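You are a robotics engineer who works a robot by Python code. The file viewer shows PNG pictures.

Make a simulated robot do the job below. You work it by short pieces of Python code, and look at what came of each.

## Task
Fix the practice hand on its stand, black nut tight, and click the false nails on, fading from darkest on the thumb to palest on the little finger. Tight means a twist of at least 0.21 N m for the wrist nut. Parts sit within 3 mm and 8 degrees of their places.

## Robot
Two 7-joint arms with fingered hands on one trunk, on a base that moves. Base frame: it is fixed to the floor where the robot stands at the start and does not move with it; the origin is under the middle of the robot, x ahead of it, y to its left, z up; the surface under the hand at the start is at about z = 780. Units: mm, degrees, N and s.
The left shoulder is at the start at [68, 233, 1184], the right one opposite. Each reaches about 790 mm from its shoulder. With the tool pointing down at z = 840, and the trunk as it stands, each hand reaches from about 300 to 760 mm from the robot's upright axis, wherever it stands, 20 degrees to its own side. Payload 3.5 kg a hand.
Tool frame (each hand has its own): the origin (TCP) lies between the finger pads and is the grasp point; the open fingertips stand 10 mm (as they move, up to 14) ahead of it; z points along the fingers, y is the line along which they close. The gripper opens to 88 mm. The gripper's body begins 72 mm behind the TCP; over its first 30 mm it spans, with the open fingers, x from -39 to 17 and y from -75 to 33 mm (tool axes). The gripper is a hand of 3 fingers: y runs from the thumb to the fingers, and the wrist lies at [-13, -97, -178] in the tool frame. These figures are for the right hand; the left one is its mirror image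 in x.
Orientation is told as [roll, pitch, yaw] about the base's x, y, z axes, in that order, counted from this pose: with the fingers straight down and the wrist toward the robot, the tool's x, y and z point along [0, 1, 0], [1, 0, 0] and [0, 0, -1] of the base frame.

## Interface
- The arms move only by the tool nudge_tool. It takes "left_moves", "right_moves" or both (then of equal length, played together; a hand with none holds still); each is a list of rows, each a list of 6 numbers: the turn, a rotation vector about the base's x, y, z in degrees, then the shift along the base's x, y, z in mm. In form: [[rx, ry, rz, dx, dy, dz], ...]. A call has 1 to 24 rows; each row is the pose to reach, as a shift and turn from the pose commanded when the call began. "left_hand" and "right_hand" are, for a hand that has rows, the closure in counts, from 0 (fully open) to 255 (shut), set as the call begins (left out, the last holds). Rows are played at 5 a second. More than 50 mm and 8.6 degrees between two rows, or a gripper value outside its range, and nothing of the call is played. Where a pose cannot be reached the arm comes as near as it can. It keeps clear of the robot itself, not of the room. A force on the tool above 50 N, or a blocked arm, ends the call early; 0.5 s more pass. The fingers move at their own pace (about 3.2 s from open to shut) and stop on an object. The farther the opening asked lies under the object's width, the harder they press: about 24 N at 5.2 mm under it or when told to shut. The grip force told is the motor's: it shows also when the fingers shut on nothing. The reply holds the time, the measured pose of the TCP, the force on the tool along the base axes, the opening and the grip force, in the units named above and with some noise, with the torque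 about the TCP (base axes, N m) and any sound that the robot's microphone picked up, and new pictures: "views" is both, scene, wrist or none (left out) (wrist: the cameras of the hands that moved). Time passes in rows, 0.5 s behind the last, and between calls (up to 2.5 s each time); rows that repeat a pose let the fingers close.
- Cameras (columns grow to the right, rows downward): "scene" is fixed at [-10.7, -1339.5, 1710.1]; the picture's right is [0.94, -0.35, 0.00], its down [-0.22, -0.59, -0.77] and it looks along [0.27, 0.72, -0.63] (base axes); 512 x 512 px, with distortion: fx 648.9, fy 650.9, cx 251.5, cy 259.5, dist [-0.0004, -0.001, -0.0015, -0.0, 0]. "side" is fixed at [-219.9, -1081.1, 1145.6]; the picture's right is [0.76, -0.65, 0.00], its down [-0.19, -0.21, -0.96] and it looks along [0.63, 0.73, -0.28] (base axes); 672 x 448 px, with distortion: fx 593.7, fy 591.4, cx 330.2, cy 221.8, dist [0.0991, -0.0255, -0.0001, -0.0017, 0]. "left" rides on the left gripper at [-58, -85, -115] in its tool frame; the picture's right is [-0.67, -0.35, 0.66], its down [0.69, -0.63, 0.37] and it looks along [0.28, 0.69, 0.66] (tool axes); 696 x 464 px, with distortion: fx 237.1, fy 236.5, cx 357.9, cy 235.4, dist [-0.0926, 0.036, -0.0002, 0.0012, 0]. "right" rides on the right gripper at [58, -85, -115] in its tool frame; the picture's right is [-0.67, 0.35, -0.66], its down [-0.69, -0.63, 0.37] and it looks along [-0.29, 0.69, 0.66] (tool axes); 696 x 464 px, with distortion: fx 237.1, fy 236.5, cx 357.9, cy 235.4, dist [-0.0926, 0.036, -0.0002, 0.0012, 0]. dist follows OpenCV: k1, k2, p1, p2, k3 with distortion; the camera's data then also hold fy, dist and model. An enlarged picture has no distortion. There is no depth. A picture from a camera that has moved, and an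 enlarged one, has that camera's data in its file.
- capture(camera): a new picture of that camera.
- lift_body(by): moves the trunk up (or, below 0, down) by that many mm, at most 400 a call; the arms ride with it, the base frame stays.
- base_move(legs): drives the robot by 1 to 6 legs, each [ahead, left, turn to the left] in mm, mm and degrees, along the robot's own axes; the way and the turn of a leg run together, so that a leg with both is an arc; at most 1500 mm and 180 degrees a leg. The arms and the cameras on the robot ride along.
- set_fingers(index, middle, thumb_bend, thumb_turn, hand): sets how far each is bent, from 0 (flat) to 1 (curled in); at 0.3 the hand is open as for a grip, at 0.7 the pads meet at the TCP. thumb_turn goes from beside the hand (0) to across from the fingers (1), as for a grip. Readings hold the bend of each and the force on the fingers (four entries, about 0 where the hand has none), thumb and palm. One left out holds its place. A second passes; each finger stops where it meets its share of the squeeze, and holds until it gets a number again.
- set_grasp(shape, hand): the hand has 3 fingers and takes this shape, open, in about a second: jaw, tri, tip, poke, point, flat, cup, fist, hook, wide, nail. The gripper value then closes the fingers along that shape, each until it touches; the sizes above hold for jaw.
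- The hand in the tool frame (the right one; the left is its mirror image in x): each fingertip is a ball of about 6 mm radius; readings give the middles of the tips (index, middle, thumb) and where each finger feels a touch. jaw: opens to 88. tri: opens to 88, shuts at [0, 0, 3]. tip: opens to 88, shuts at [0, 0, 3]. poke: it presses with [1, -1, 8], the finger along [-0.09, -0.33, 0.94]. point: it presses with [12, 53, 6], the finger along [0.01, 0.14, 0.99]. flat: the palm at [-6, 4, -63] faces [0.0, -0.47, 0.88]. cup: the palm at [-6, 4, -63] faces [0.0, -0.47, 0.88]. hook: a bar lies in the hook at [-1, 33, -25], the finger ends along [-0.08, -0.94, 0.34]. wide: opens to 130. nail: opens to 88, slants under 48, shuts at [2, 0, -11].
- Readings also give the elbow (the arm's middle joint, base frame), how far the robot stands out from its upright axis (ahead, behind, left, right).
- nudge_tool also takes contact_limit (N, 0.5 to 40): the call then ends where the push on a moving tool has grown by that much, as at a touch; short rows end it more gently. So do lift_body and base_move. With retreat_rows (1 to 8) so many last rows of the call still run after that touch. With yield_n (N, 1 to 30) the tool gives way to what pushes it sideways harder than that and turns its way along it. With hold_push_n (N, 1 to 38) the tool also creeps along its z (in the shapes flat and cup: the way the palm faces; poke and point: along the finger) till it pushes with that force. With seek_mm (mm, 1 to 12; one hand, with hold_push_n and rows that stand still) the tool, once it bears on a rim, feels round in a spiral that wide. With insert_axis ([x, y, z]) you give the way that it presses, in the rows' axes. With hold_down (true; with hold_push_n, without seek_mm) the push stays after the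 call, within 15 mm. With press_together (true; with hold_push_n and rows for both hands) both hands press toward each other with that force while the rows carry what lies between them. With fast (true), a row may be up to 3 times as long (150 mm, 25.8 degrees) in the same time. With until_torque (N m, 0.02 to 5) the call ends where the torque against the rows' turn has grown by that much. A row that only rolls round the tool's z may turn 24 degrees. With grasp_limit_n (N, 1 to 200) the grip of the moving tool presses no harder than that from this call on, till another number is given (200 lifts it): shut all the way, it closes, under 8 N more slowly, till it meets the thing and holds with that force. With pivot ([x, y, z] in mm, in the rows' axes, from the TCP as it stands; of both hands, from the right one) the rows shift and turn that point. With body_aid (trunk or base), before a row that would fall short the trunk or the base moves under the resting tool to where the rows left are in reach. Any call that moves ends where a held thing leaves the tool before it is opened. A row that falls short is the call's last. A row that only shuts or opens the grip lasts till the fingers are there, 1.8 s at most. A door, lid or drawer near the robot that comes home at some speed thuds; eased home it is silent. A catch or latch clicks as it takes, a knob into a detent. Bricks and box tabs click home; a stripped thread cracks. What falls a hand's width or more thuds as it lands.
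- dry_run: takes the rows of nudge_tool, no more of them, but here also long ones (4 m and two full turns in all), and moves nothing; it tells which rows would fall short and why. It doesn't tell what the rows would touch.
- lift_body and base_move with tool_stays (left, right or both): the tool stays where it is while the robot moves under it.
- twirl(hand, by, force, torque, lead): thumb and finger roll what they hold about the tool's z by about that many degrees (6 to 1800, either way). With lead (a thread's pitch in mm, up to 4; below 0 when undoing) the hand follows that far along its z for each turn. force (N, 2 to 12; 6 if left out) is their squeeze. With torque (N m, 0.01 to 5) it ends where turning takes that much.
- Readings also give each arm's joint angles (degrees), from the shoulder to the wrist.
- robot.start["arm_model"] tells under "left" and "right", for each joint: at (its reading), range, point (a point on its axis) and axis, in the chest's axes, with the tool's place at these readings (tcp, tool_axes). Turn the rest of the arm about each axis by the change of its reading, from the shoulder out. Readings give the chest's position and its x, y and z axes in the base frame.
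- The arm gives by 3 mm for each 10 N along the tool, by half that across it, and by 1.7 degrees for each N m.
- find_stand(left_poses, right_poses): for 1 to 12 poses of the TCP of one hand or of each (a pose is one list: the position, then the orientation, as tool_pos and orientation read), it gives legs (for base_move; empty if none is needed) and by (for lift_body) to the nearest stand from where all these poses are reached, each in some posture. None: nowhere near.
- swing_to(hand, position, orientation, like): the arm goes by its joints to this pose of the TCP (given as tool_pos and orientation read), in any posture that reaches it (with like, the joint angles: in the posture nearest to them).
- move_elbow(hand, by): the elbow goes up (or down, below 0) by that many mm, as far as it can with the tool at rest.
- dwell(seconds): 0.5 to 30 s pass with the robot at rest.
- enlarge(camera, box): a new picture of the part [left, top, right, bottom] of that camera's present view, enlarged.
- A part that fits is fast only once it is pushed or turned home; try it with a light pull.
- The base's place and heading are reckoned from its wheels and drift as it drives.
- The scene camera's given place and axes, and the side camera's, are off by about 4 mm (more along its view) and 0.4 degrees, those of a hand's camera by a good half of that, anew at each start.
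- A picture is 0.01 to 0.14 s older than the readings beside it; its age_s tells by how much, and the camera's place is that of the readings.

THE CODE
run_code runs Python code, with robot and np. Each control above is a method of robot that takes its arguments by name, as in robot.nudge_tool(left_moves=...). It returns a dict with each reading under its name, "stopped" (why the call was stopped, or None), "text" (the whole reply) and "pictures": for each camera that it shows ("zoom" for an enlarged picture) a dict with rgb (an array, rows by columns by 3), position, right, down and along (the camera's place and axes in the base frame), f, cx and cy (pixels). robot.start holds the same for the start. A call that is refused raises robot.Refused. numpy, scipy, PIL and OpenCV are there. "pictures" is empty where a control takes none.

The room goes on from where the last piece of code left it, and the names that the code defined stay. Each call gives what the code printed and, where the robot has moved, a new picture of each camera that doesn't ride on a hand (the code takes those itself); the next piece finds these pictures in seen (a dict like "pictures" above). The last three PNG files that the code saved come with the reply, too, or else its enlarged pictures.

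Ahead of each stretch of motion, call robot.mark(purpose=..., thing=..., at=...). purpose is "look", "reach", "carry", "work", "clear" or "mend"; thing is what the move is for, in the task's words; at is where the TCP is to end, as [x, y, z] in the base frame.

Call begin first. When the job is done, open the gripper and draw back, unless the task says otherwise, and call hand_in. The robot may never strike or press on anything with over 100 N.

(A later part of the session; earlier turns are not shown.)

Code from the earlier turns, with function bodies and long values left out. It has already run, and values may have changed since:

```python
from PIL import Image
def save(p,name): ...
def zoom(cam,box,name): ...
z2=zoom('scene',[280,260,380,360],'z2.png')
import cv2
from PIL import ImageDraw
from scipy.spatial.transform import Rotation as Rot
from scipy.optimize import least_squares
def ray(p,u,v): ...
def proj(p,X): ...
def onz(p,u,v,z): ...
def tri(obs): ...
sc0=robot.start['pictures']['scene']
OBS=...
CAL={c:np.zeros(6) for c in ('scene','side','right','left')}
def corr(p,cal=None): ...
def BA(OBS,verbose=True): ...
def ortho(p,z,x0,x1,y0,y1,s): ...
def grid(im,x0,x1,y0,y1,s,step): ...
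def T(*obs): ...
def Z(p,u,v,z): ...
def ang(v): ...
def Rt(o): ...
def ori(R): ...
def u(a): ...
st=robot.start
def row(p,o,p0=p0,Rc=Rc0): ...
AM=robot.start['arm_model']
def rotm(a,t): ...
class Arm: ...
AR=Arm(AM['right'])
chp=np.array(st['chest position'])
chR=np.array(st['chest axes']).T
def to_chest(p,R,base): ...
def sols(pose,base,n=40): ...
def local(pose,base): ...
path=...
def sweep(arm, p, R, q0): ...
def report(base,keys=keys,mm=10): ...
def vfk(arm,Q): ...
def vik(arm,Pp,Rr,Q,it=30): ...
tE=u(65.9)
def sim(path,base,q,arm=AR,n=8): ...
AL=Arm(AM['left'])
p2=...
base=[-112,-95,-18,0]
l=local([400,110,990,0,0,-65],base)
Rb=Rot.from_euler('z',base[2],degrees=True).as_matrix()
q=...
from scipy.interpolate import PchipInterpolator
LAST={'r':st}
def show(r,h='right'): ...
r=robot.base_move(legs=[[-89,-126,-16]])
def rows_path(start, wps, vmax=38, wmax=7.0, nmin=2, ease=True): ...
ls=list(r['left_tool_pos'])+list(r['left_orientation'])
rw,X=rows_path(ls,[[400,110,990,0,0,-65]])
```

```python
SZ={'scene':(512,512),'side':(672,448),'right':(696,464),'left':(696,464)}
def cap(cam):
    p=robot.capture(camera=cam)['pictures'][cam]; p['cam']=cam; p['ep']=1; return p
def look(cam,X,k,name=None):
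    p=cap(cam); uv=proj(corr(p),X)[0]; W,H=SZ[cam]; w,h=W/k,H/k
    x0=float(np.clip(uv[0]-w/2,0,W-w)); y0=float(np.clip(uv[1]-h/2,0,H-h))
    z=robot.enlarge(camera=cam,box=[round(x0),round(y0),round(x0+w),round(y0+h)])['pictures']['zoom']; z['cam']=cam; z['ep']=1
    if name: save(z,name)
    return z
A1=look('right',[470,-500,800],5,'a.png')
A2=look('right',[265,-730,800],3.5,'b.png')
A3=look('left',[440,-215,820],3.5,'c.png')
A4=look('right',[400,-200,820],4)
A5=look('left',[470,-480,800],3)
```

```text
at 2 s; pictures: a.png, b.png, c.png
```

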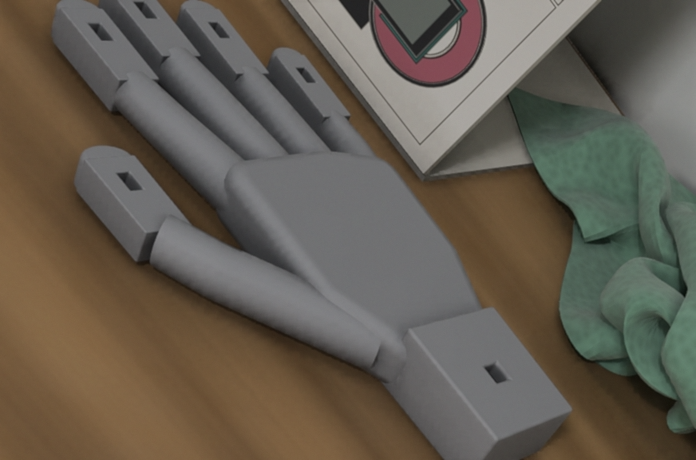

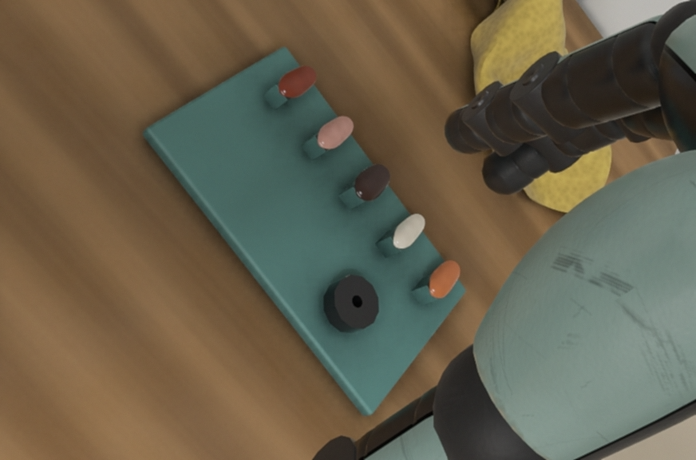

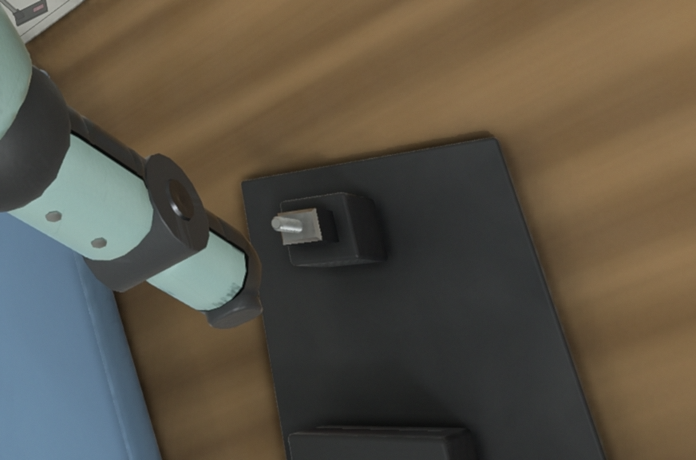

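```python
robot.mark(purpose='clear',thing='stand',at=[400,110,990])
r=robot.nudge_tool(left_moves=rw); show(r,'left')
save(A4,'a.png'); save(A5,'b.png')
A6=look('left',[390,-170,820],3,'c.png')
```

```text
t 4.9 stopped None
  tool_pos [400.4, 112.4, 990.2]
  orientation [-0.1, -0.4, -65.0]
  wrist_force [0.4, 0.5, -0.2]
  ft_torque [0.03, -0.01, 0.0]
  finger_gap 87.6
  gripper_force 0.1
  finger forces [0.1, 0.0, 0.0, 0.1, 0.0, 0.0]
  fingertips [[-4.3, 48.8, 2.9], [8.8, 50.3, 3.2], [-0.2, -49.8, 1.2]]
  joint angles [19.5, 98.0, -16.6, 113.1, 128.9, -57.0, -15.3]
  * left joints allow a turn about the tool's z of [60.0, -110.0]
at 5 s; pictures: scene, side, a.png, b.png, c.png
```

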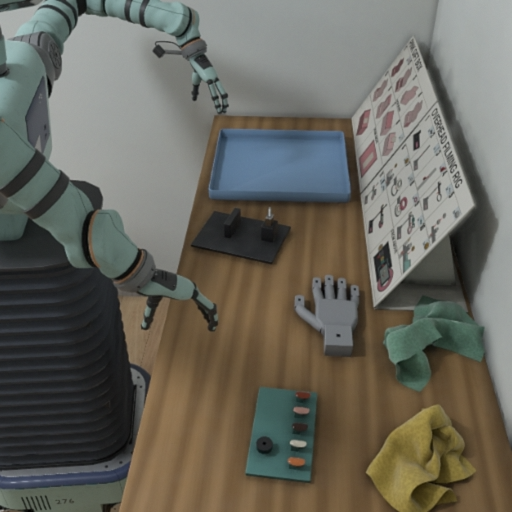

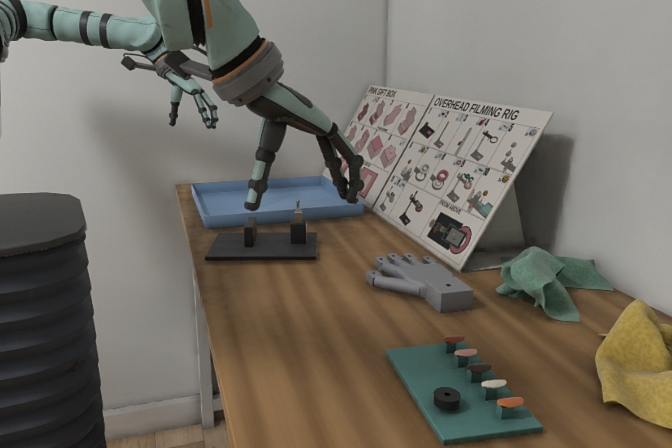

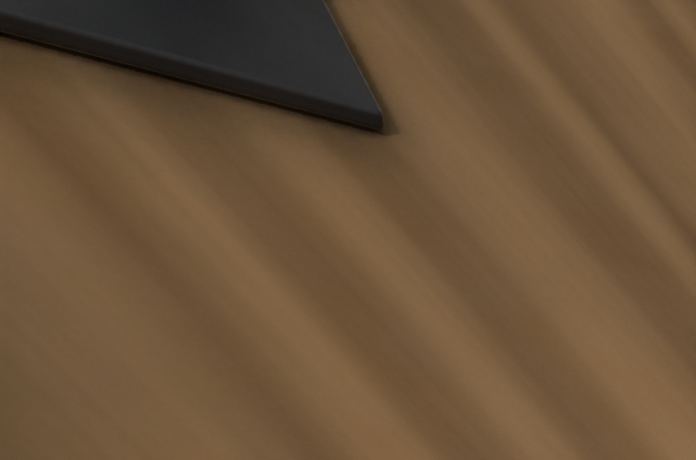

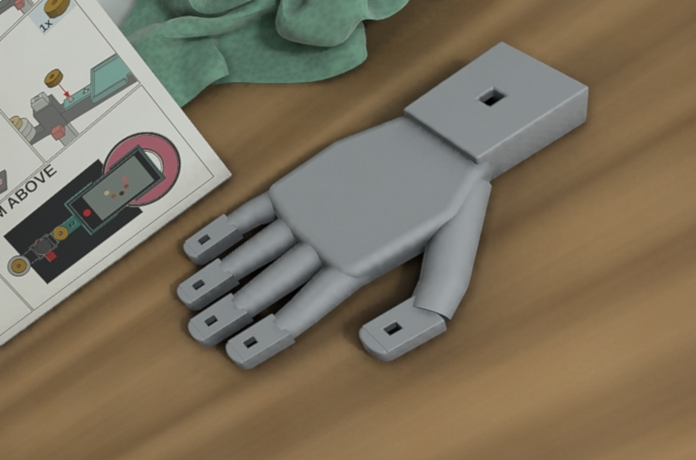

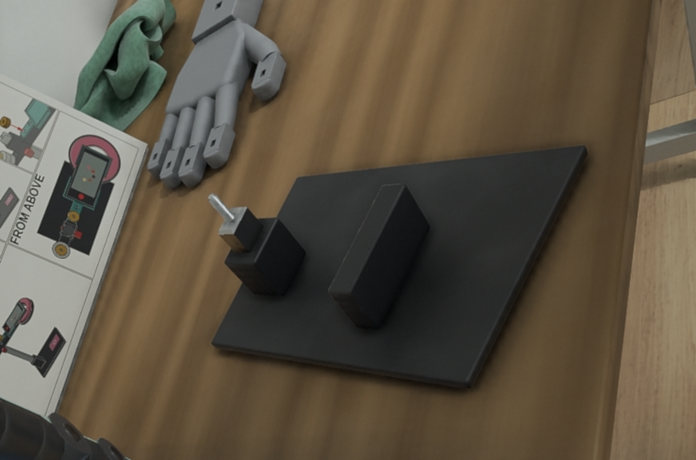

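```python
def add(p,**kw):
    for n,(a,b) in kw.items(): OBS.setdefault(n,[]).append((p,a,b))
add(A1,h_th=(129.5,181),h_ix=(101,32.5),h_mi=(146,10),h_ri=(218.5,29.5),h_li=(306,75),h_w=(497,372.5),h_c4=(408,329),h_c3=(492,307),h_c2=(571,408),h_c1=(495,440))
add(A2,nut=(357,301),mA=(146,129),mB=(368,413))
add(A3,stud=(278,223),pB=(243,181),pA=(496,139))
add(A5,h_th=(392.5,328.5),h_ix=(250.5,342.5),h_mi=(211,320.5),h_ri=(199,284.5),h_li=(204,240),h_w=(490.5,97),h_c4=(477,159),h_c3=(403,110),h_c2=(502,41),h_c1=(588,87))
add(A6,stud=(213,198),pB=(212,343),pA=(298,177),pC=(470,383),pD=(585,146),h_th=(265,72.5),h_ix=(214,144),h_mi=(187,162.5),h_ri=(168.5,165),h_li=(156.5,154))
ODO=np.zeros(3)  # old frame -> present odometry frame: dx,dy,dtheta about (350,-400)
PN={}
def pkey(p): return (p['cam'],)+tuple(np.round(p['position'],1))
def corr(p,cal=None,odo=None,pn=None):
    c=(cal or CAL)[p['cam']]; odo=ODO if odo is None else odo; pn=PN if pn is None else pn
    R=np.stack([p['right'],p['down'],p['along']],1)
    U,_,Vt=np.linalg.svd(R); R=U@Vt
    c=c+pn.get(pkey(p),0)
    q=dict(p); pos=np.array(p['position'])+R@c[3:]
    R2=R@Rot.from_rotvec(np.radians(c[:3])).as_matrix()
    if p['cam'] in('scene','side') or p.get('ep',0)==0:
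        Ro=rotm([0,0,1],np.radians(odo[2])); c0=np.array([350,-400,0.])
        pos=Ro@(pos-c0)+c0+[odo[0],odo[1],0]; R2=Ro@R2
    q['position']=pos; q['right'],q['down'],q['along']=R2.T
    return q
def fproj(p,X):
    X=X-p['position']; z=X@p['along']
    if p.get('dist') is not None: return proj(p,X+p['position'])[0]
    return np.array([p['cx']+p['f']*(X@p['right'])/z,p['cy']+p.get('fy',p['f'])*(X@p['down'])/z])
KNOWN={}
def BA(OBS,verbose=True):
    global ODO
    names=[n for n in OBS if len(OBS[n])>1 or n in KNOWN]; cams=list(CAL)
    pk=sorted({pkey(p) for n in names for p,_,_ in OBS[n] if p['cam'] in('left','right')})
    X0=np.array([KNOWN[n][0] if n in KNOWN else tri([(corr(p),a,b) for p,a,b in OBS[n]])[0] for n in names])
    sig={'scene':[.4]*3+[4,4,6],'side':[.4]*3+[4,4,6],'right':[.23]*3+[2.3,2.3,3],'left':[.23]*3+[2.3,2.3,3]}
    o1=27;o2=o1+6*len(pk)
    def un(x): return {c:x[6*i:6*i+6] for i,c in enumerate(cams)},x[24:27],{k:x[o1+6*i:o1+6*i+6] for i,k in enumerate(pk)},x[o2:].reshape(-1,3)
    def res(x):
        cal,odo,pn,X=un(x); r=[]; cache={}
        for n,Pt in zip(names,X):
            for p,a,b in OBS[n]:
                if id(p) not in cache: cache[id(p)]=corr(p,cal,odo,pn)
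                r.append((fproj(cache[id(p)],Pt)-[a,b])/(2.0 if n[0] in 'pmr' or n[:3] in('h_c','h_b') else 1.0))
            if n in KNOWN: r.append((Pt-KNOWN[n][0])/KNOWN[n][1])
        for c in cams: r.append(cal[c]/sig[c])
        r.append(odo/[4,4,.4])
        for k in pk: r.append(pn[k]/([.05]*3+[.2]*3))
        d=dict(zip(names,X))
        for grp in (['h_th','h_ix','h_mi','h_ri','h_li'],['pA','pB','pC','pD'],['h_c1','h_c2','h_c3','h_c4'],['mA','mB','mC']):
            z=np.array([d[g][2] for g in grp]); r.append((z-z.mean())/0.3)
        return np.concatenate(r)
    x0=np.concatenate([np.concatenate([CAL[c] for c in cams]),ODO,np.concatenate([PN.get(k,np.zeros(6)) for k in pk]),X0.ravel()])
    s=least_squares(res,x0,loss='soft_l1',f_scale=2,x_scale='jac',max_nfev=25)
    cal,ODO,pn,X=un(s.x); CAL.update(cal); PN.update(pn); Pd=dict(zip(names,X))
    C=np.sqrt(np.diag(np.linalg.inv(s.jac.T@s.jac))); sd=dict(zip(names,C[o2:].reshape(-1,3)))
    print(CAL,ODO)
    for n in names:
        if verbose is True or n in verbose: print(n,Pd[n],sd[n],[np.round(np.linalg.norm(proj(corr(p),Pd[n])[0]-[a,b]),1).item() for p,a,b in OBS[n]])
    return Pd
P=BA(OBS)
def chest(r): return np.array(r['chest position']),np.array(r['chest axes']).T
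cp,cR=chest(r)
tg=[430,-560,890,0,0,-24.4]
qg,e=AR.ik(cR.T@(np.array(tg[:3])-cp),cR.T@Rt(tg[3:]),[62,50,-62,70,68,-64,68]); print(qg,e)
for s in np.linspace(0,1,9):
    pp,RR,pts,_=AR.fk(np.array(r['right_joint angles'])*(1-s)+qg*s); print((cp+cR@pp).round(),ori(cR@RR).round(),(cp+cR@pts[3]).round())
```

```text
{'scene': array([ 0.28, -0.43,  0.08, -0.84,  0.45,  3.02]), 'side': array([ 0.21, -0.18, -0.09, -2.65, -0.12,  0.62]), 'right': array([ 0.06, -0.06, -0.09, -0.81,  0.3 ,  0.96]), 'left': array([ 0.1 , -0.04, -0.01, -0.37, -2.23, -1.06])} [0.47 3.25 0.26]
h_th [ 420.92 -437.25  796.36] [1.32 1.28 1.87] [0.3, 0.8, 0.8, 0.5, 0.3, 1.4]
h_ix [ 478.36 -397.46  796.2 ] [1.29 1.25 1.89] [0.1, 0.5, 0.4, 0.5, 0.4, 1.0]
h_mi [ 506.53 -399.31  796.19] [1.3  1.24 1.9 ] [0.2, 0.5, 0.3, 0.3, 0.2, 1.4]
h_ri [ 527.78 -417.55  796.18] [1.33 1.24 1.91] [0.4, 0.3, 0.6, 0.5, 0.6, 0.8]
h_li [ 543.16 -447.69  796.21] [1.38 1.26 1.92] [0.6, 0.5, 0.5, 0.2, 1.0, 2.2]
h_w [ 444.46 -570.51  811.25] [1.49 1.35 1.87] [0.9, 0.5, 0.1, 0.5]
h_c1 [ 410.65 -583.1   810.83] [1.53 1.42 1.88] [1.0, 1.1, 1.4, 0.9]
h_c2 [ 456.9  -603.79  810.84] [1.59 1.43 1.88] [0.9, 0.4, 1.3, 1.4]
h_c3 [ 478.68 -555.43  810.79] [1.55 1.38 1.88] [2.3, 1.6, 1.0, 1.0, 0.7]
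h_c4 [ 432.3  -534.75  810.77] [1.48 1.37 1.87] [0.6, 1.0, 3.1, 0.5, 0.1]
stud [ 443.38 -207.45  871.79] [1.12 1.18 1.84] [0.7, 0.3, 0.4, 0.0, 0.6, 0.5]
pA [ 415.96 -294.49  787.75] [1.27 1.35 1.92] [2.1, 3.3, 2.4, 2.2, 0.6]
pB [ 507.6  -184.41  787.78] [1.17 1.26 1.93] [0.9, 0.3, 1.1, 0.6, 1.3, 0.5]
pC [354.63 -57.8  787.72] [1.25 1.62 1.93] [1.3, 0.8, 1.1]
pD [ 263.65 -168.33  787.77] [1.34 1.81 1.91] [1.8, 1.4, 0.7]
nut [ 226.94 -741.99  801.48] [1.69 1.66 1.89] [0.3, 0.3, 0.3]
mA [ 266.22 -616.33  785.49] [1.68 1.58 1.95] [0.8, 1.8, 0.8]
mB [ 182.51 -774.02  785.33] [1.79 1.8  1.95] [0.7, 1.3, 1.2]
mC [ 274.73 -821.89  785.42] [1.95 1.81 1.97] [0.8, 0.6]
tFL [ 431.51 -211.14  848.42] [1.17 1.27 1.92] [0.3, 0.8, 0.4]
tFR [ 442.6  -219.32  847.99] [1.17 1.25 1.92] [0.7, 0.6, 0.7]
tBL [ 444.81 -194.86  847.5 ] [1.25 1.37 2.09] [0.9, 0.5]
tBR [ 455.56 -202.9   847.55] [1.23 1.32 2.05] [0.3, 0.2]
tbFL [ 431.95 -210.47  828.42] [1.18 1.27 1.94] [0.7, 0.3, 0.2]
tbFR [ 442.84 -219.08  828.41] [1.18 1.26 1.94] [0.7, 1.0, 0.8]
r1 [ 345.32 -171.51  827.33] [1.92 3.03 2.36] [0.8, 0.5]
r2 [ 357.17 -180.63  827.3 ] [1.93 2.97 2.35] [0.6, 0.4]
r3 [ 400.94 -127.01  827.97] [2.02 3.14 2.41] [0.3, 0.2]
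r4 [ 388.85 -117.33  827.9 ] [2.04 3.24 2.43] [1.1, 0.8]
oFL [ 250.46 -791.75  787.44] [1.82 1.75 1.97] [0.0, 0.0]
wFL [ 266.49 -761.66  787.79] [1.77 1.7  1.95] [0.1, 0.2]
dFL [ 282.25 -731.51  787.49] [1.73 1.66 1.94] [0.2, 0.3]
h_b1 [ 410.81 -583.51  780.17] [1.91 1.82 2.18] [0.6, 0.4]
h_b2 [ 456.53 -604.45  780.72] [1.99 1.81 2.21] [1.2, 0.9]
[ 65.08  55.51 -60.16  78.52  68.47 -68.43  71.75] 0.0004231010972695179
[ 123. -629. 1010.] [ -0.  -0. -16.] [-143. -532. 1405.]
[ 148. -673. 1011.] [  0.  -7. -21.] [-169. -572. 1366.]
[ 173. -706. 1000.] [  2. -11. -26.] [-179. -606. 1318.]
[ 203. -726.  980.] [  4. -12. -30.] [-172. -632. 1267.]
[ 241. -728.  953.] [  6. -11. -33.] [-147. -650. 1217.]
[ 286. -711.  926.] [  6.  -9. -34.] [-107. -656. 1173.]
[ 335. -676.  904.] [  6.  -6. -33.] [ -56. -649. 1138.]
[ 385. -624.  891.] [  4.  -3. -29.] [   1. -629. 1115.]
[ 430. -560.  890.] [  0.  -0. -24.] [  59. -595. 1105.]
at 5 s; pictures: none, as the robot has not moved
```

```python
hh=np.mean([ang(P['h_c4']-P['h_c1']),ang(P['h_c3']-P['h_c2']),ang(P['h_c2']-P['h_c1'])+90,ang(P['h_c3']-P['h_c4'])+90]); print(hh)
sh=np.mean([ang(P['pD']-P['pA']),ang(P['pC']-P['pB']),ang(P['pB']-P['pA'])+90,ang(P['pC']-P['pD'])+90]); print(sh)
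G=P['h_w']+10*u(hh)
robot.mark(purpose='reach',thing='practice hand',at=[float(G[0]),float(G[1]),798])
r=robot.swing_to(hand='right',position=[float(G[0]),float(G[1]),865],orientation=[0,0,float(hh-90)],like=[65,52,-60,72,66,-65,69]); show(r)
B1=look('right',P['h_w'],3,'a.png'); B2=look('right',[480,-430,796],2.5,'b.png'); B0=cap('right'); save(B0,'c.png')
for n in ('h_w','h_c1','h_c2','h_c3','h_c4'): print(n,proj(corr(B1),P[n]))
for n in ('h_th','h_ix','h_mi','h_ri','h_li'): print(n,proj(corr(B2),P[n]))
```

```text
65.8734400338865
140.37815680090537
t 8.4 stopped None
  tool_pos [448.2, -561.1, 864.2]
  orientation [-0.1, -0.3, -24.0]
  wrist_force [0.0, -0.6, -0.1]
  ft_torque [-0.01, 0.0, -0.02]
  finger_gap 87.7
  gripper_force 0.1
  finger forces [0.0, 0.1, 0.0, 0.0, 0.0, 0.0]
  fingertips [[4.9, 48.9, 2.0], [-9.7, 50.1, 3.1], [-0.7, -49.9, 1.5]]
  joint angles [64.0, 50.7, -59.1, 71.8, 65.3, -65.1, 68.1]
h_w [[355.64 219.45]]
h_c1 [[376.79 355.74]]
h_c2 [[448.21 202.92]]
h_c3 [[328.27  94.57]]
h_c4 [[224.3  238.47]]
h_th [[162.95 464.03]]
h_ix [[ 88.7  168.33]]
h_mi [[187.43  92.18]]
h_ri [[327.31  82.27]]
h_li [[468.53 107.27]]
at 8 s; pictures: scene, side, a.png, b.png, c.png
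```

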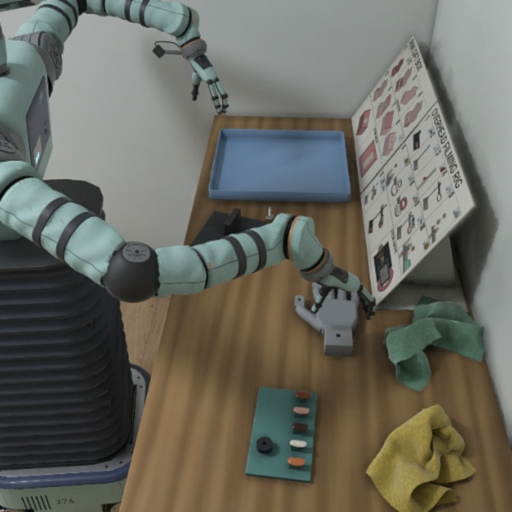

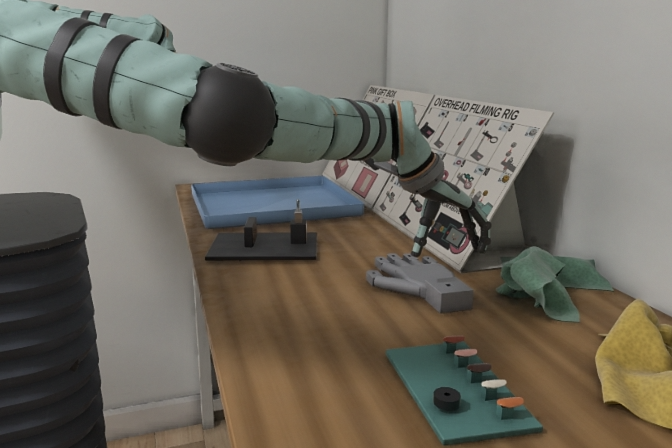

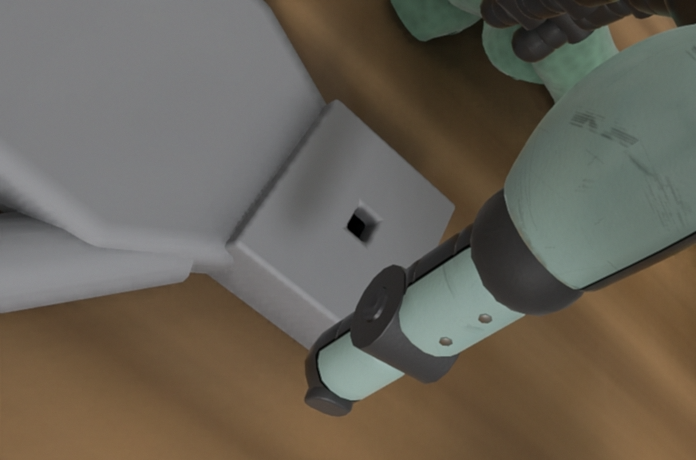

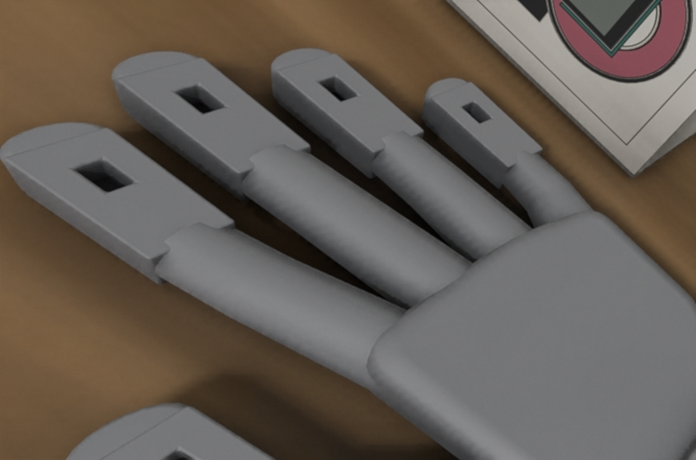

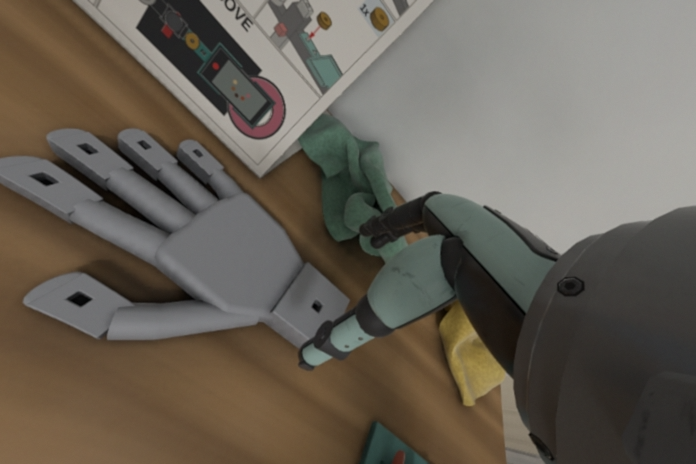

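```python
add(B1,h_w=(363.5,224.5),h_c2=(455,207),h_c3=(337,98),h_c4=(232,242))
add(B2,h_ix=(105,175),h_mi=(200,98.5),h_ri=(337,88.5),h_li=(477,112.5))
P=BA(OBS,['h_w','h_ix','h_li','h_th','stud','nut','h_b1'])
def tips(r,h='right'): return np.array(r[h+'_tool_pos'])+np.array(r[h+'_fingertips'])@Rt(r[h+'_orientation']).T
def overlay(p,name,balls=(),pts=(),lines=(),rad=6):
    I=Image.fromarray(np.asarray(p['rgb']).astype('uint8')); d=ImageDraw.Draw(I); q=corr(p)
    for X in balls:
        a,b=proj(q,X)[0]; v=X-q['position']; v/=np.linalg.norm(v); e1=np.cross(v,[0,0,1]); e1/=np.linalg.norm(e1); e2=np.cross(v,e1)
        for t in np.linspace(0,2*np.pi,24,endpoint=False):
            c,dd=proj(q,X+rad*(np.cos(t)*e1+np.sin(t)*e2))[0]; d.ellipse([c-.7,dd-.7,c+.7,dd+.7],fill=(255,255,0))
    for X in pts:
        a,b=proj(q,X)[0]; d.line([a-4,b,a+4,b],fill=(0,255,0)); d.line([a,b-4,a,b+4],fill=(0,255,0))
    for L in lines: d.line([tuple(x) for x in proj(q,L)],fill=(0,255,255))
    I.save(name)
tp=tips(r)
F1=look('right',tp[0],6); overlay(F1,'a.png',tp)
F2=look('side',tp[[0,2]].mean(0),6); overlay(F2,'b.png',tp)
F3=look('scene',tp[[0,2]].mean(0),6); overlay(F3,'c.png',tp)
for F in (F1,F2,F3): print(proj(corr(F),tp))
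```

```text
{'scene': array([ 0.27, -0.44,  0.19, -2.64,  0.  ,  3.89]), 'side': array([ 0.17, -0.12, -0.05, -5.72, -0.84,  0.26]), 'right': array([-0.09,  0.1 , -0.03, -2.99,  0.2 , -1.17]), 'left': array([ 0.24,  0.05,  0.09, -0.61, -0.99, -1.77])} [1.07 2.82 0.15]
h_th [ 419.35 -437.01  796.48] [1.21 1.22 1.88] [0.3, 0.7, 0.4, 0.5, 0.4, 1.5]
h_ix [ 476.98 -397.56  796.26] [1.2  1.19 1.9 ] [0.5, 0.9, 0.1, 0.5, 0.6, 1.0, 0.5]
h_li [ 541.47 -447.98  796.32] [1.24 1.17 1.91] [0.5, 0.4, 0.4, 0.3, 1.1, 2.0, 0.2]
h_w [ 442.27 -570.43  811.59] [1.3  1.23 1.84] [0.5, 0.7, 0.7, 0.8, 0.8]
stud [ 442.64 -207.28  871.82] [1.1  1.17 1.88] [0.8, 0.2, 0.5, 0.3, 0.5, 0.3]
nut [ 224.69 -740.95  801.77] [1.46 1.39 1.88] [0.2, 0.3, 0.3]
h_b1 [ 408.79 -583.25  780.41] [1.78 1.71 2.16] [0.6, 0.4]
[[349.78 229.15]
 [416.82 300.05]
 [ 26.44 981.36]]
[[512.9  201.34]
 [547.08 222.99]
 [161.45 245.47]]
[[412.74 254.75]
 [419.6  289.64]
 [ 98.87 254.24]]
at 8 s; pictures: a.png, b.png, c.png
```

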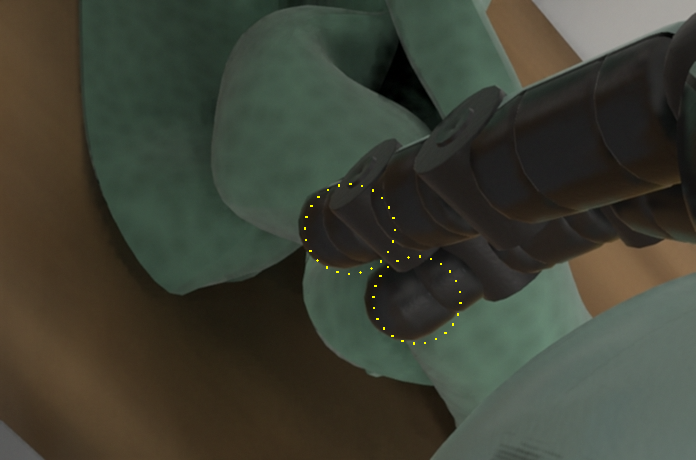

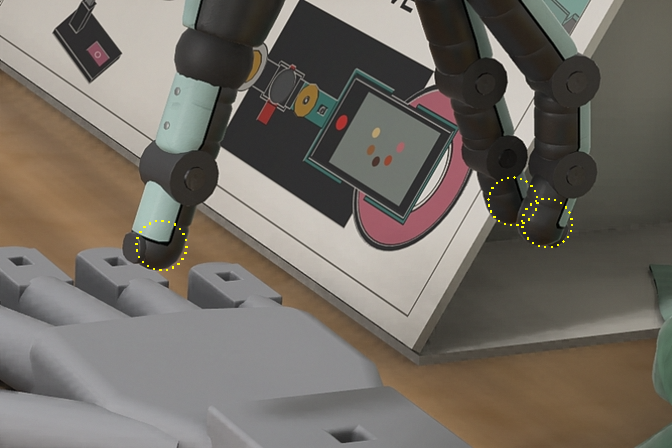

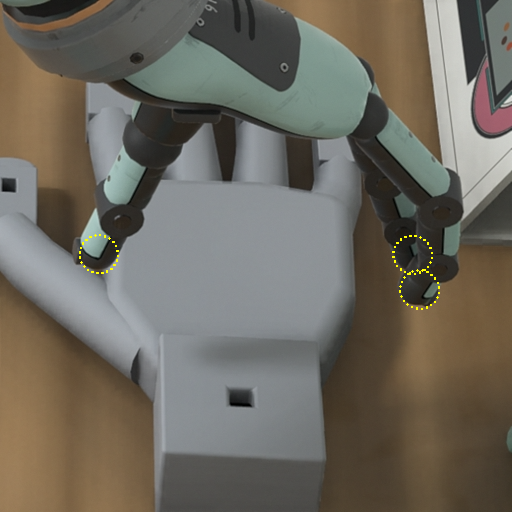

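```python
for i,n in enumerate(('k_i','k_m','k_t')): KNOWN[n]=(tp[i],0.3)
add(F1,k_i=(343,225),k_m=(409,297)); add(F2,k_i=(508,201),k_m=(545,221),k_t=(160,245)); add(F3,k_t=(97,253),k_m=(418,288))
P=BA(OBS,['h_w','h_ix','h_li','h_th','stud','nut','h_b1','tbFL','tFL'])
hh=np.mean([ang(P['h_c4']-P['h_c1']),ang(P['h_c3']-P['h_c2']),ang(P['h_c2']-P['h_c1'])+90,ang(P['h_c3']-P['h_c4'])+90]); print(hh)
Rh=rotm([0,0,1],np.radians(hh))
HL={n:Rh.T@(P[n]-P['h_w']) for n in P if n.startswith('h_')}; print(HL)
CMD=[float(G[0]),float(G[1]),865,0,0,65.873-90]
def go(wps,hand=None,vmax=38,wmax=7.0,nmin=2,ease=True,quiet=False,hold=0,**kw):
    global CMD
    if np.ndim(wps)==1: wps=[wps]
    rw,X=rows_path(CMD,wps,vmax,wmax,nmin,ease)
    rw=rw+[rw[-1]]*hold
    if hand is not None: kw['right_hand']=int(hand)
    r=robot.nudge_tool(right_moves=rw,**kw)
    CMD=[float(v) for v in wps[-1]]
    LAST['r']=r
    if not quiet or r['stopped']: show(r)
    return r
def grip(hand,n=1,**kw):
    r=robot.nudge_tool(right_moves=[[0]*6]*n,right_hand=int(hand),**kw); show(r); return r
G=P['h_w']+11*u(hh)
r=go([G[0],G[1],801,0,0,hh-90],hand=50,vmax=22)
if not r['stopped']:
    r=grip(255)
    C1=look('side',P['h_w']+[0,30,-10],5,'a.png'); C2=look('right',P['h_w'],2.5,'b.png')
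```

```text
{'scene': array([ 0.24, -0.46,  0.22, -1.62, -0.34,  2.21]), 'side': array([ 0.16, -0.1 , -0.04, -5.33, -0.9 , -1.01]), 'right': array([-0.1 ,  0.09, -0.04, -2.11,  0.6 , -1.  ]), 'left': array([ 0.25,  0.08,  0.06, -0.56, -1.51, -1.99])} [0.78 2.88 0.17]
h_th [ 419.22 -437.92  796.53] [0.39 0.41 0.4 ] [0.4, 0.7, 0.5, 0.6, 0.4, 1.6]
h_ix [ 476.86 -398.43  796.29] [0.39 0.42 0.43] [0.4, 0.9, 0.1, 0.6, 0.6, 1.0, 0.4]
h_li [ 541.42 -448.89  796.34] [0.43 0.38 0.42] [0.5, 0.3, 0.5, 0.3, 1.1, 2.0, 0.3]
h_w [ 442.13 -571.45  811.69] [0.33 0.31 0.34] [0.3, 0.7, 0.9, 1.0, 1.0]
stud [ 442.47 -208.04  871.89] [0.57 0.54 0.61] [0.8, 0.1, 0.5, 0.2, 0.5, 0.3]
nut [ 224.58 -741.95  801.76] [0.54 0.52 0.64] [0.4, 0.4, 0.5]
tFL [ 430.62 -211.68  848.5 ] [0.64 0.65 0.74] [0.3, 0.8, 0.4]
tbFL [ 431.03 -211.07  828.52] [0.64 0.65 0.74] [0.8, 0.3, 0.3]
h_b1 [ 408.77 -584.12  780.35] [1.23 1.21 1.14] [0.6, 0.4]
65.5519862432219
{'h_th': array([112.08,  76.12, -15.17]), 'h_ix': array([171.89,  39.99, -15.4 ]), 'h_mi': array([181.84,  13.62, -15.39]), 'h_ri': array([173.89, -13.19, -15.41]), 'h_li': array([152.66, -39.66, -15.35]), 'h_w': array([0., 0., 0.]), 'h_c1': array([-25.14,  25.48,  -0.52]), 'h_c2': array([-25.21, -25.12,  -0.48]), 'h_c3': array([ 27.89, -25.25,  -0.54]), 'h_c4': array([27.92, 25.72, -0.62]), 'h_b1': array([-25.34,  25.12, -31.34]), 'h_b2': array([-25.71, -25.16, -30.78])}
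t 9.7 stopped None
  tool_pos [444.3, -562.4, 801.2]
  orientation [0.0, 0.1, -24.4]
  wrist_force [0.6, -0.3, -0.6]
  ft_torque [0.0, 0.03, 0.07]
  finger_gap 70.5
  gripper_force 0.0
  finger forces [0.1, 0.0, 0.0, 0.1, 0.1, 0.0]
  fingertips [[4.8, 41.2, 2.4], [-9.2, 41.3, 3.2], [-0.6, -40.5, 2.5]]
  joint angles [60.6, 46.1, -62.0, 64.7, 59.3, -56.5, 66.8]
  * right joints allow a turn about the tool's z of [70.0, -60.0]
t 11.6 stopped None
  tool_pos [444.7, -562.3, 800.7]
  orientation [0.0, 0.1, -24.4]
  wrist_force [0.8, 1.1, 0.8]
  ft_torque [0.02, 0.04, 0.02]
  finger_gap 41.7
  gripper_force 24.4
  finger forces [15.3, 8.6, 0.0, 0.1, 23.9, 0.0]
  fingertips [[4.2, 27.4, 3.4], [-8.4, 27.5, 3.3], [-0.1, -29.6, 2.5]]
  joint angles [60.6, 46.1, -61.9, 64.5, 59.3, -56.4, 66.7]
  * left_mean force [0.08, 0.12, -0.14]
  * right_mean force [0.12, -0.06, 0.13]
  * right_touch [[3.9, 25.6, 2.9], [-8.9, 24.6, 3.5], [0.5, -26.4, 3.6]]
  * right joints allow a turn about the tool's z of [70.0, -60.0]
at 12 s; pictures: scene, side, a.png, b.png
```

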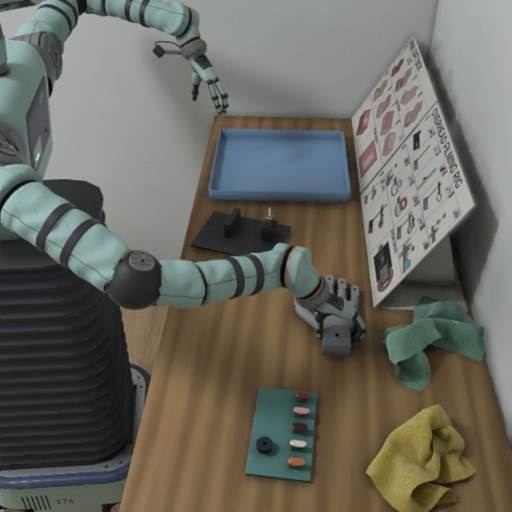

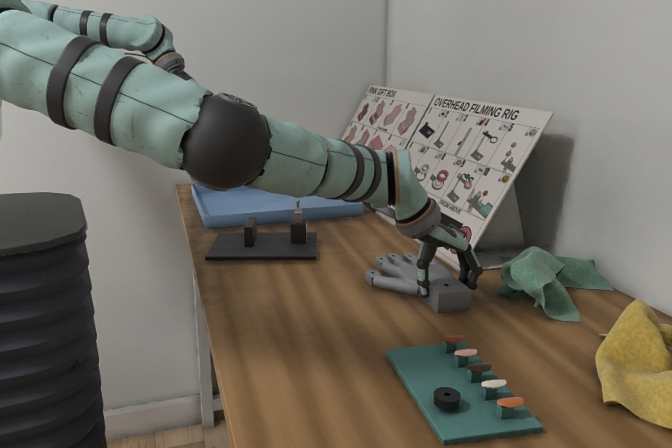

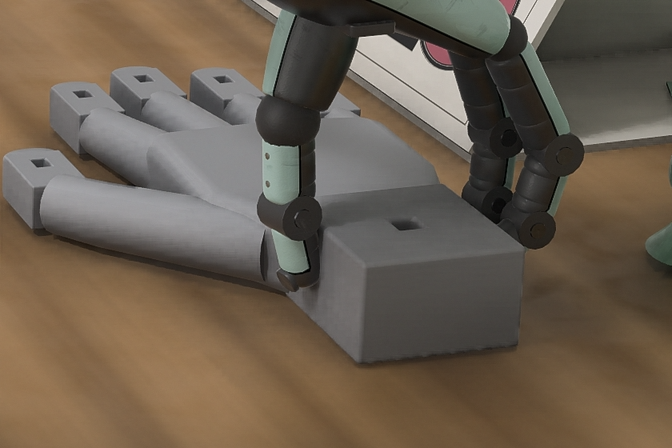

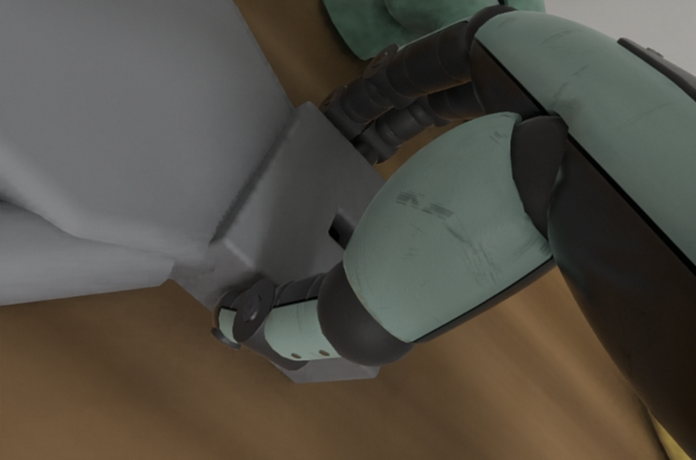

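```python
C0=cap('right'); rg=r
robot.mark(purpose='carry',thing='practice hand',at=[434,-201,849])
c=list(CMD); c[2]+=40
r=go(c,vmax=14,hold=2)
D0=cap('right'); save(D0,'b.png'); save(C0,'c.png')
D1=look('side',P['h_w']+[0,50,20],4,'a.png')
```

```text
t 12.8 stopped None
  tool_pos [446.2, -562.7, 840.1]
  orientation [-0.2, 0.1, -24.3]
  wrist_force [0.0, -0.1, -1.7]
  ft_torque [-0.11, 0.03, 0.0]
  finger_gap 41.0
  gripper_force 23.6
  finger forces [14.7, 9.4, 0.0, 0.0, 24.1, 0.0]
  fingertips [[4.6, 27.9, 3.0], [-8.4, 27.5, 3.3], [-0.1, -29.6, 2.5]]
  joint angles [62.6, 49.3, -60.4, 69.7, 62.8, -62.3, 68.2]
  * left_mean force [0.13, -0.48, 0.39]
  * right_mean force [0.33, -0.1, -2.3]
  * right_touch [[4.8, 24.2, 3.0], [-8.9, 25.2, 3.1], [-0.8, -27.3, 3.0]]
  * right joints allow a turn about the tool's z of [70.0, -60.0]
at 13 s; pictures: scene, side, b.png, c.png, a.png
```

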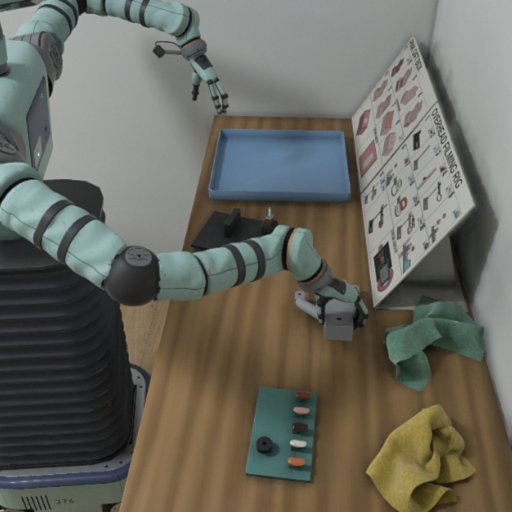

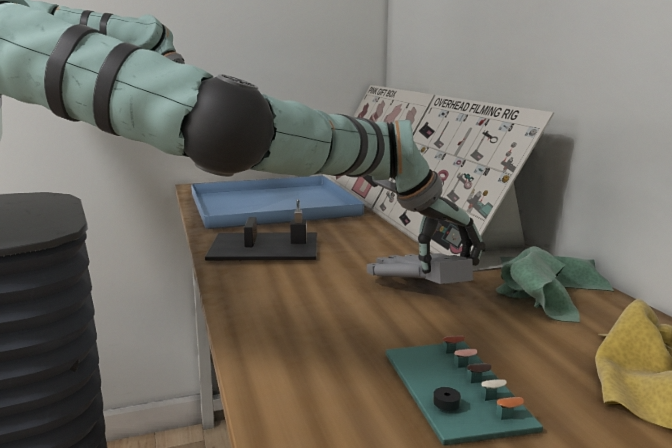

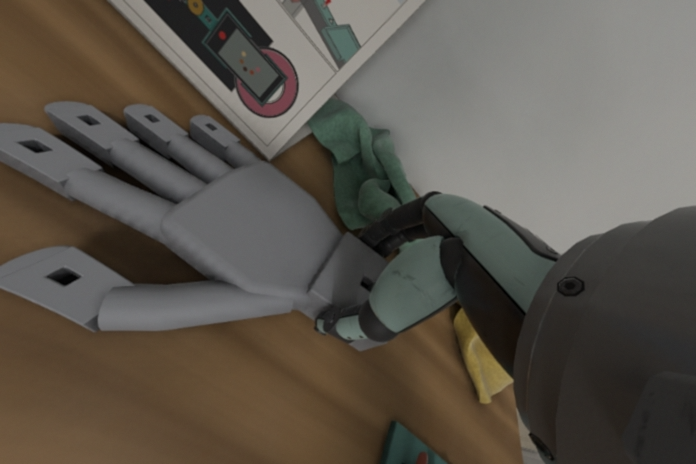

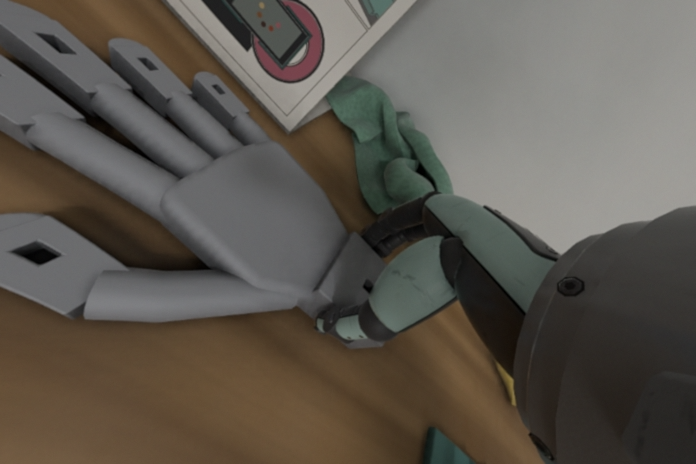

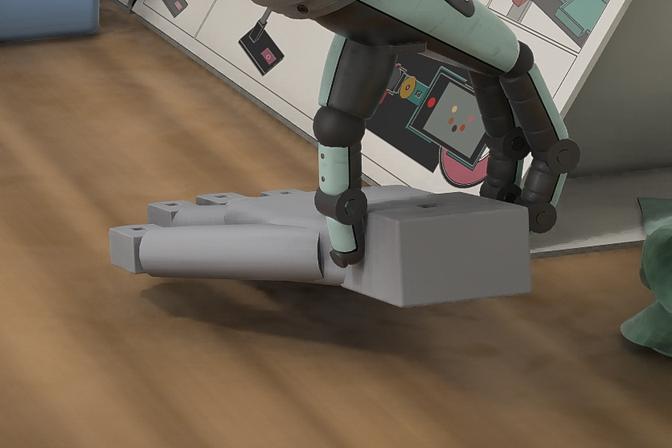

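```python
def fitpose(obs,L,p0,R0_):
    cs={id(p):corr(p) for p,_,_,_ in obs}
    def res(x):
        R=Rot.from_rotvec(x[3:]).as_matrix()@R0_
        return np.concatenate([(fproj(cs[id(p)],x[:3]+R@L[n])-[a,b])*(2 if p.get('dist') is not None else 1) for p,n,a,b in obs])
    s=least_squares(res,np.concatenate([p0,[0,0,0]]),x_scale='jac')
    R=Rot.from_rotvec(s.x[3:]).as_matrix()@R0_
    print('pos',s.x[:3],'rpy',Rot.from_matrix(R).as_euler('xyz',degrees=True),'res',np.abs(s.fun).max().round(1))
    return s.x[:3],R
ph,Rh2=fitpose([(D0,'h_th',63,276.5),(D0,'h_ix',35,146.5),(D0,'h_mi',89,120.5),(D0,'h_ri',154,118),(D0,'h_li',212,126.5),(D1,'h_w',428,206.5),(D1,'h_th',138,230.5),(D1,'h_b1',403,308),(D1,'h_b2',531,292),(D1,'h_c2',528,207),(D1,'h_c1',398,220)],HL,P['h_w']+[0,0,40],Rh)
print('tip bottom',ph+Rh2@np.array([192,13.6,-31.2]))
fitpose([(C0,'h_th',36,254),(C0,'h_mi',55,44),(C0,'h_ri',148,64),(C0,'h_li',219,89.5),(C1,'h_w',405.5,225),(C1,'h_th',41,162.5),(C1,'h_ix',82,94.5),(C1,'h_mi',143,78.5),(C1,'h_ri',223,78.5)],HL,P['h_w'],Rh)
# top views of the palm in its own frame, from stored pictures
def ortho_l(p,z,a0,a1,b0,b1,s,ph,Rh):
    A,B=np.meshgrid(np.arange(a0,a1,1/s),np.arange(b1,b0,-1/s))
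    X=np.stack([A.ravel(),B.ravel(),np.full(A.size,z)],1)@Rh.T+ph
    uv=proj(corr(p),X).astype('float32')
    return grid(cv2.remap(np.asarray(p['rgb']).astype('uint8'),uv[:,0].reshape(A.shape),uv[:,1].reshape(A.shape),cv2.INTER_CUBIC),a0,a1,b0,b1,s,10)
ortho_l(z2,-18,-30,170,-90,100,4,P['h_w'],Rh).save('a.png')
ortho_l(A5,-18,-30,170,-90,100,4,P['h_w'],Rh).save('b.png')
ortho_l(B0,-18,-30,170,-90,100,4,P['h_w'],Rh).save('c.png')
```

```text
pos [ 440.6  -566.94  852.42] rpy [-0.53 12.38 64.36] res 4.5
tip bottom [ 506.83 -398.17  780.64]
pos [ 439.11 -570.04  811.5 ] rpy [-0.12 -0.21 64.37] res 2.1
at 13 s; pictures: a.png, b.png, c.png
```

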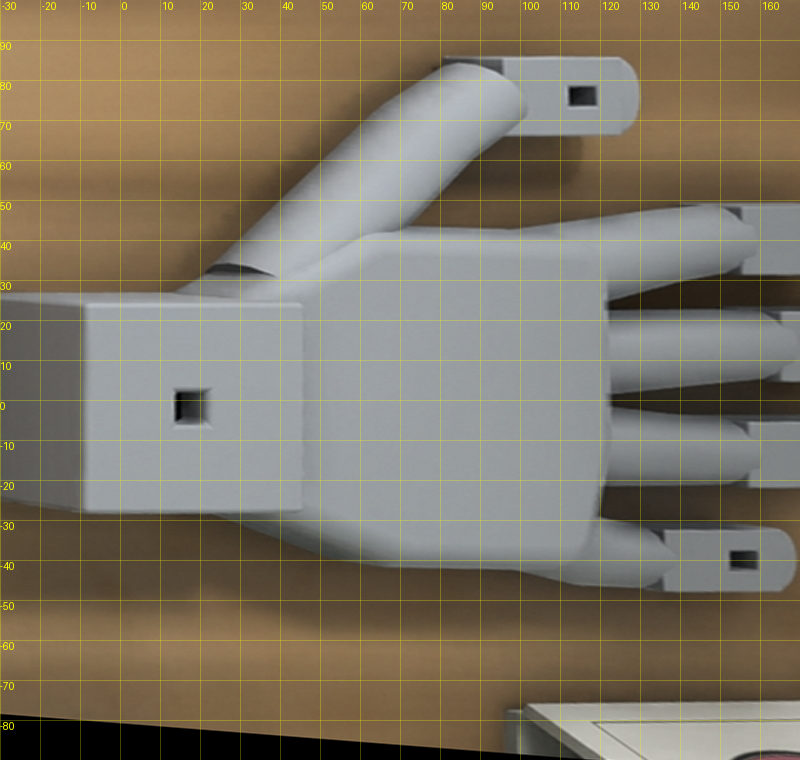

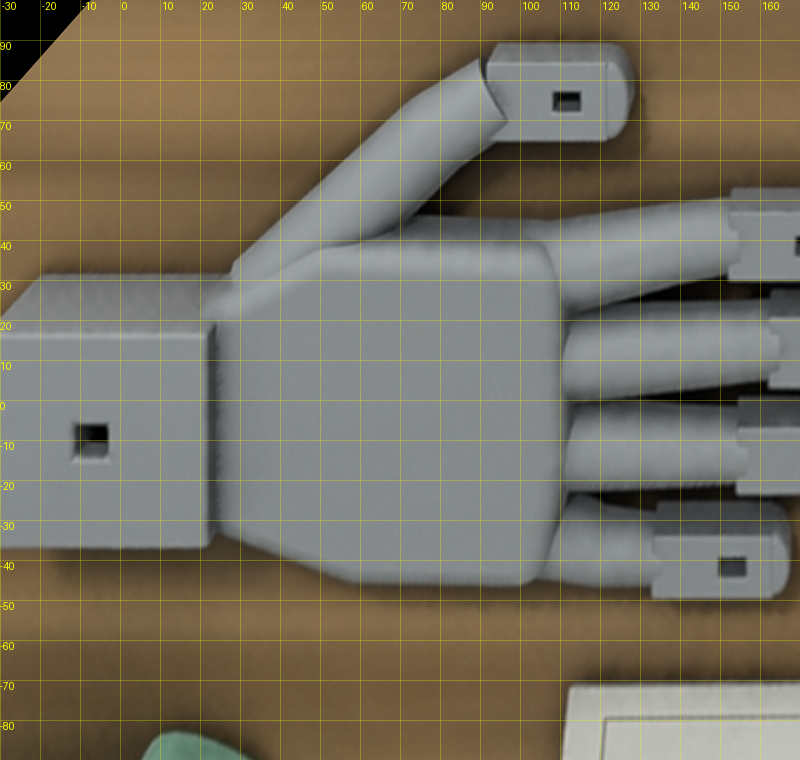

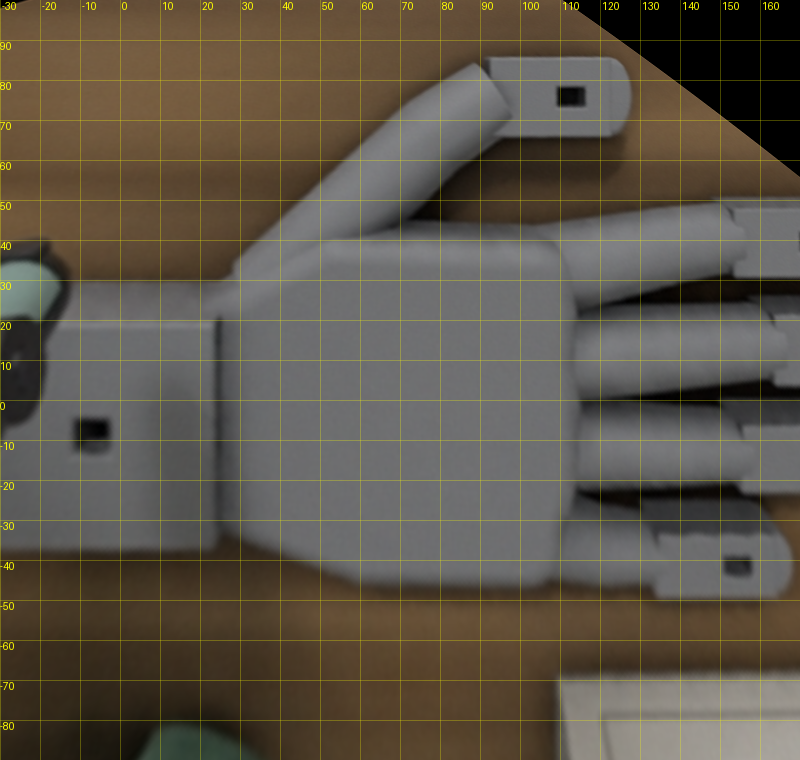

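```python
robot.mark(purpose='mend',thing='practice hand',at=[474,-497,796])
c=list(CMD); c[2]-=39.5
r=go(c,vmax=14,quiet=True); print(r['right_wrist_force'],r['right_tool_pos'])
r=robot.set_fingers(index=0.255,middle=0.235,thumb_bend=0.275,hand='right'); show(r)
E0=cap('right'); save(E0,'a.png'); E1=look('side',P['h_w']+[0,30,-10],5,'b.png')
```

```text
[-0.1, 0.0, -0.5] [447.7, -562.1, 801.1]
t 15.4 stopped None
  tool_pos [448.0, -561.6, 801.4]
  orientation [0.1, -0.1, -24.4]
  wrist_force [0.4, -0.1, 1.0]
  ft_torque [-0.02, 0.02, 0.03]
  finger_gap 90.9
  gripper_force 0.0
  finger forces [0.1, 0.0, 0.0, 0.0, 0.0, 0.0]
  fingertips [[5.7, 53.1, 0.5], [-10.0, 59.0, 1.6], [-6.2, -51.6, 0.5]]
  joint angles [60.6, 45.3, -61.0, 63.7, 59.1, -56.8, 66.1]
  * left_mean force [-0.17, 0.25, -0.06]
  * right_mean force [0.04, 0.05, 0.0]
at 15 s; pictures: scene, side, a.png, b.png
```

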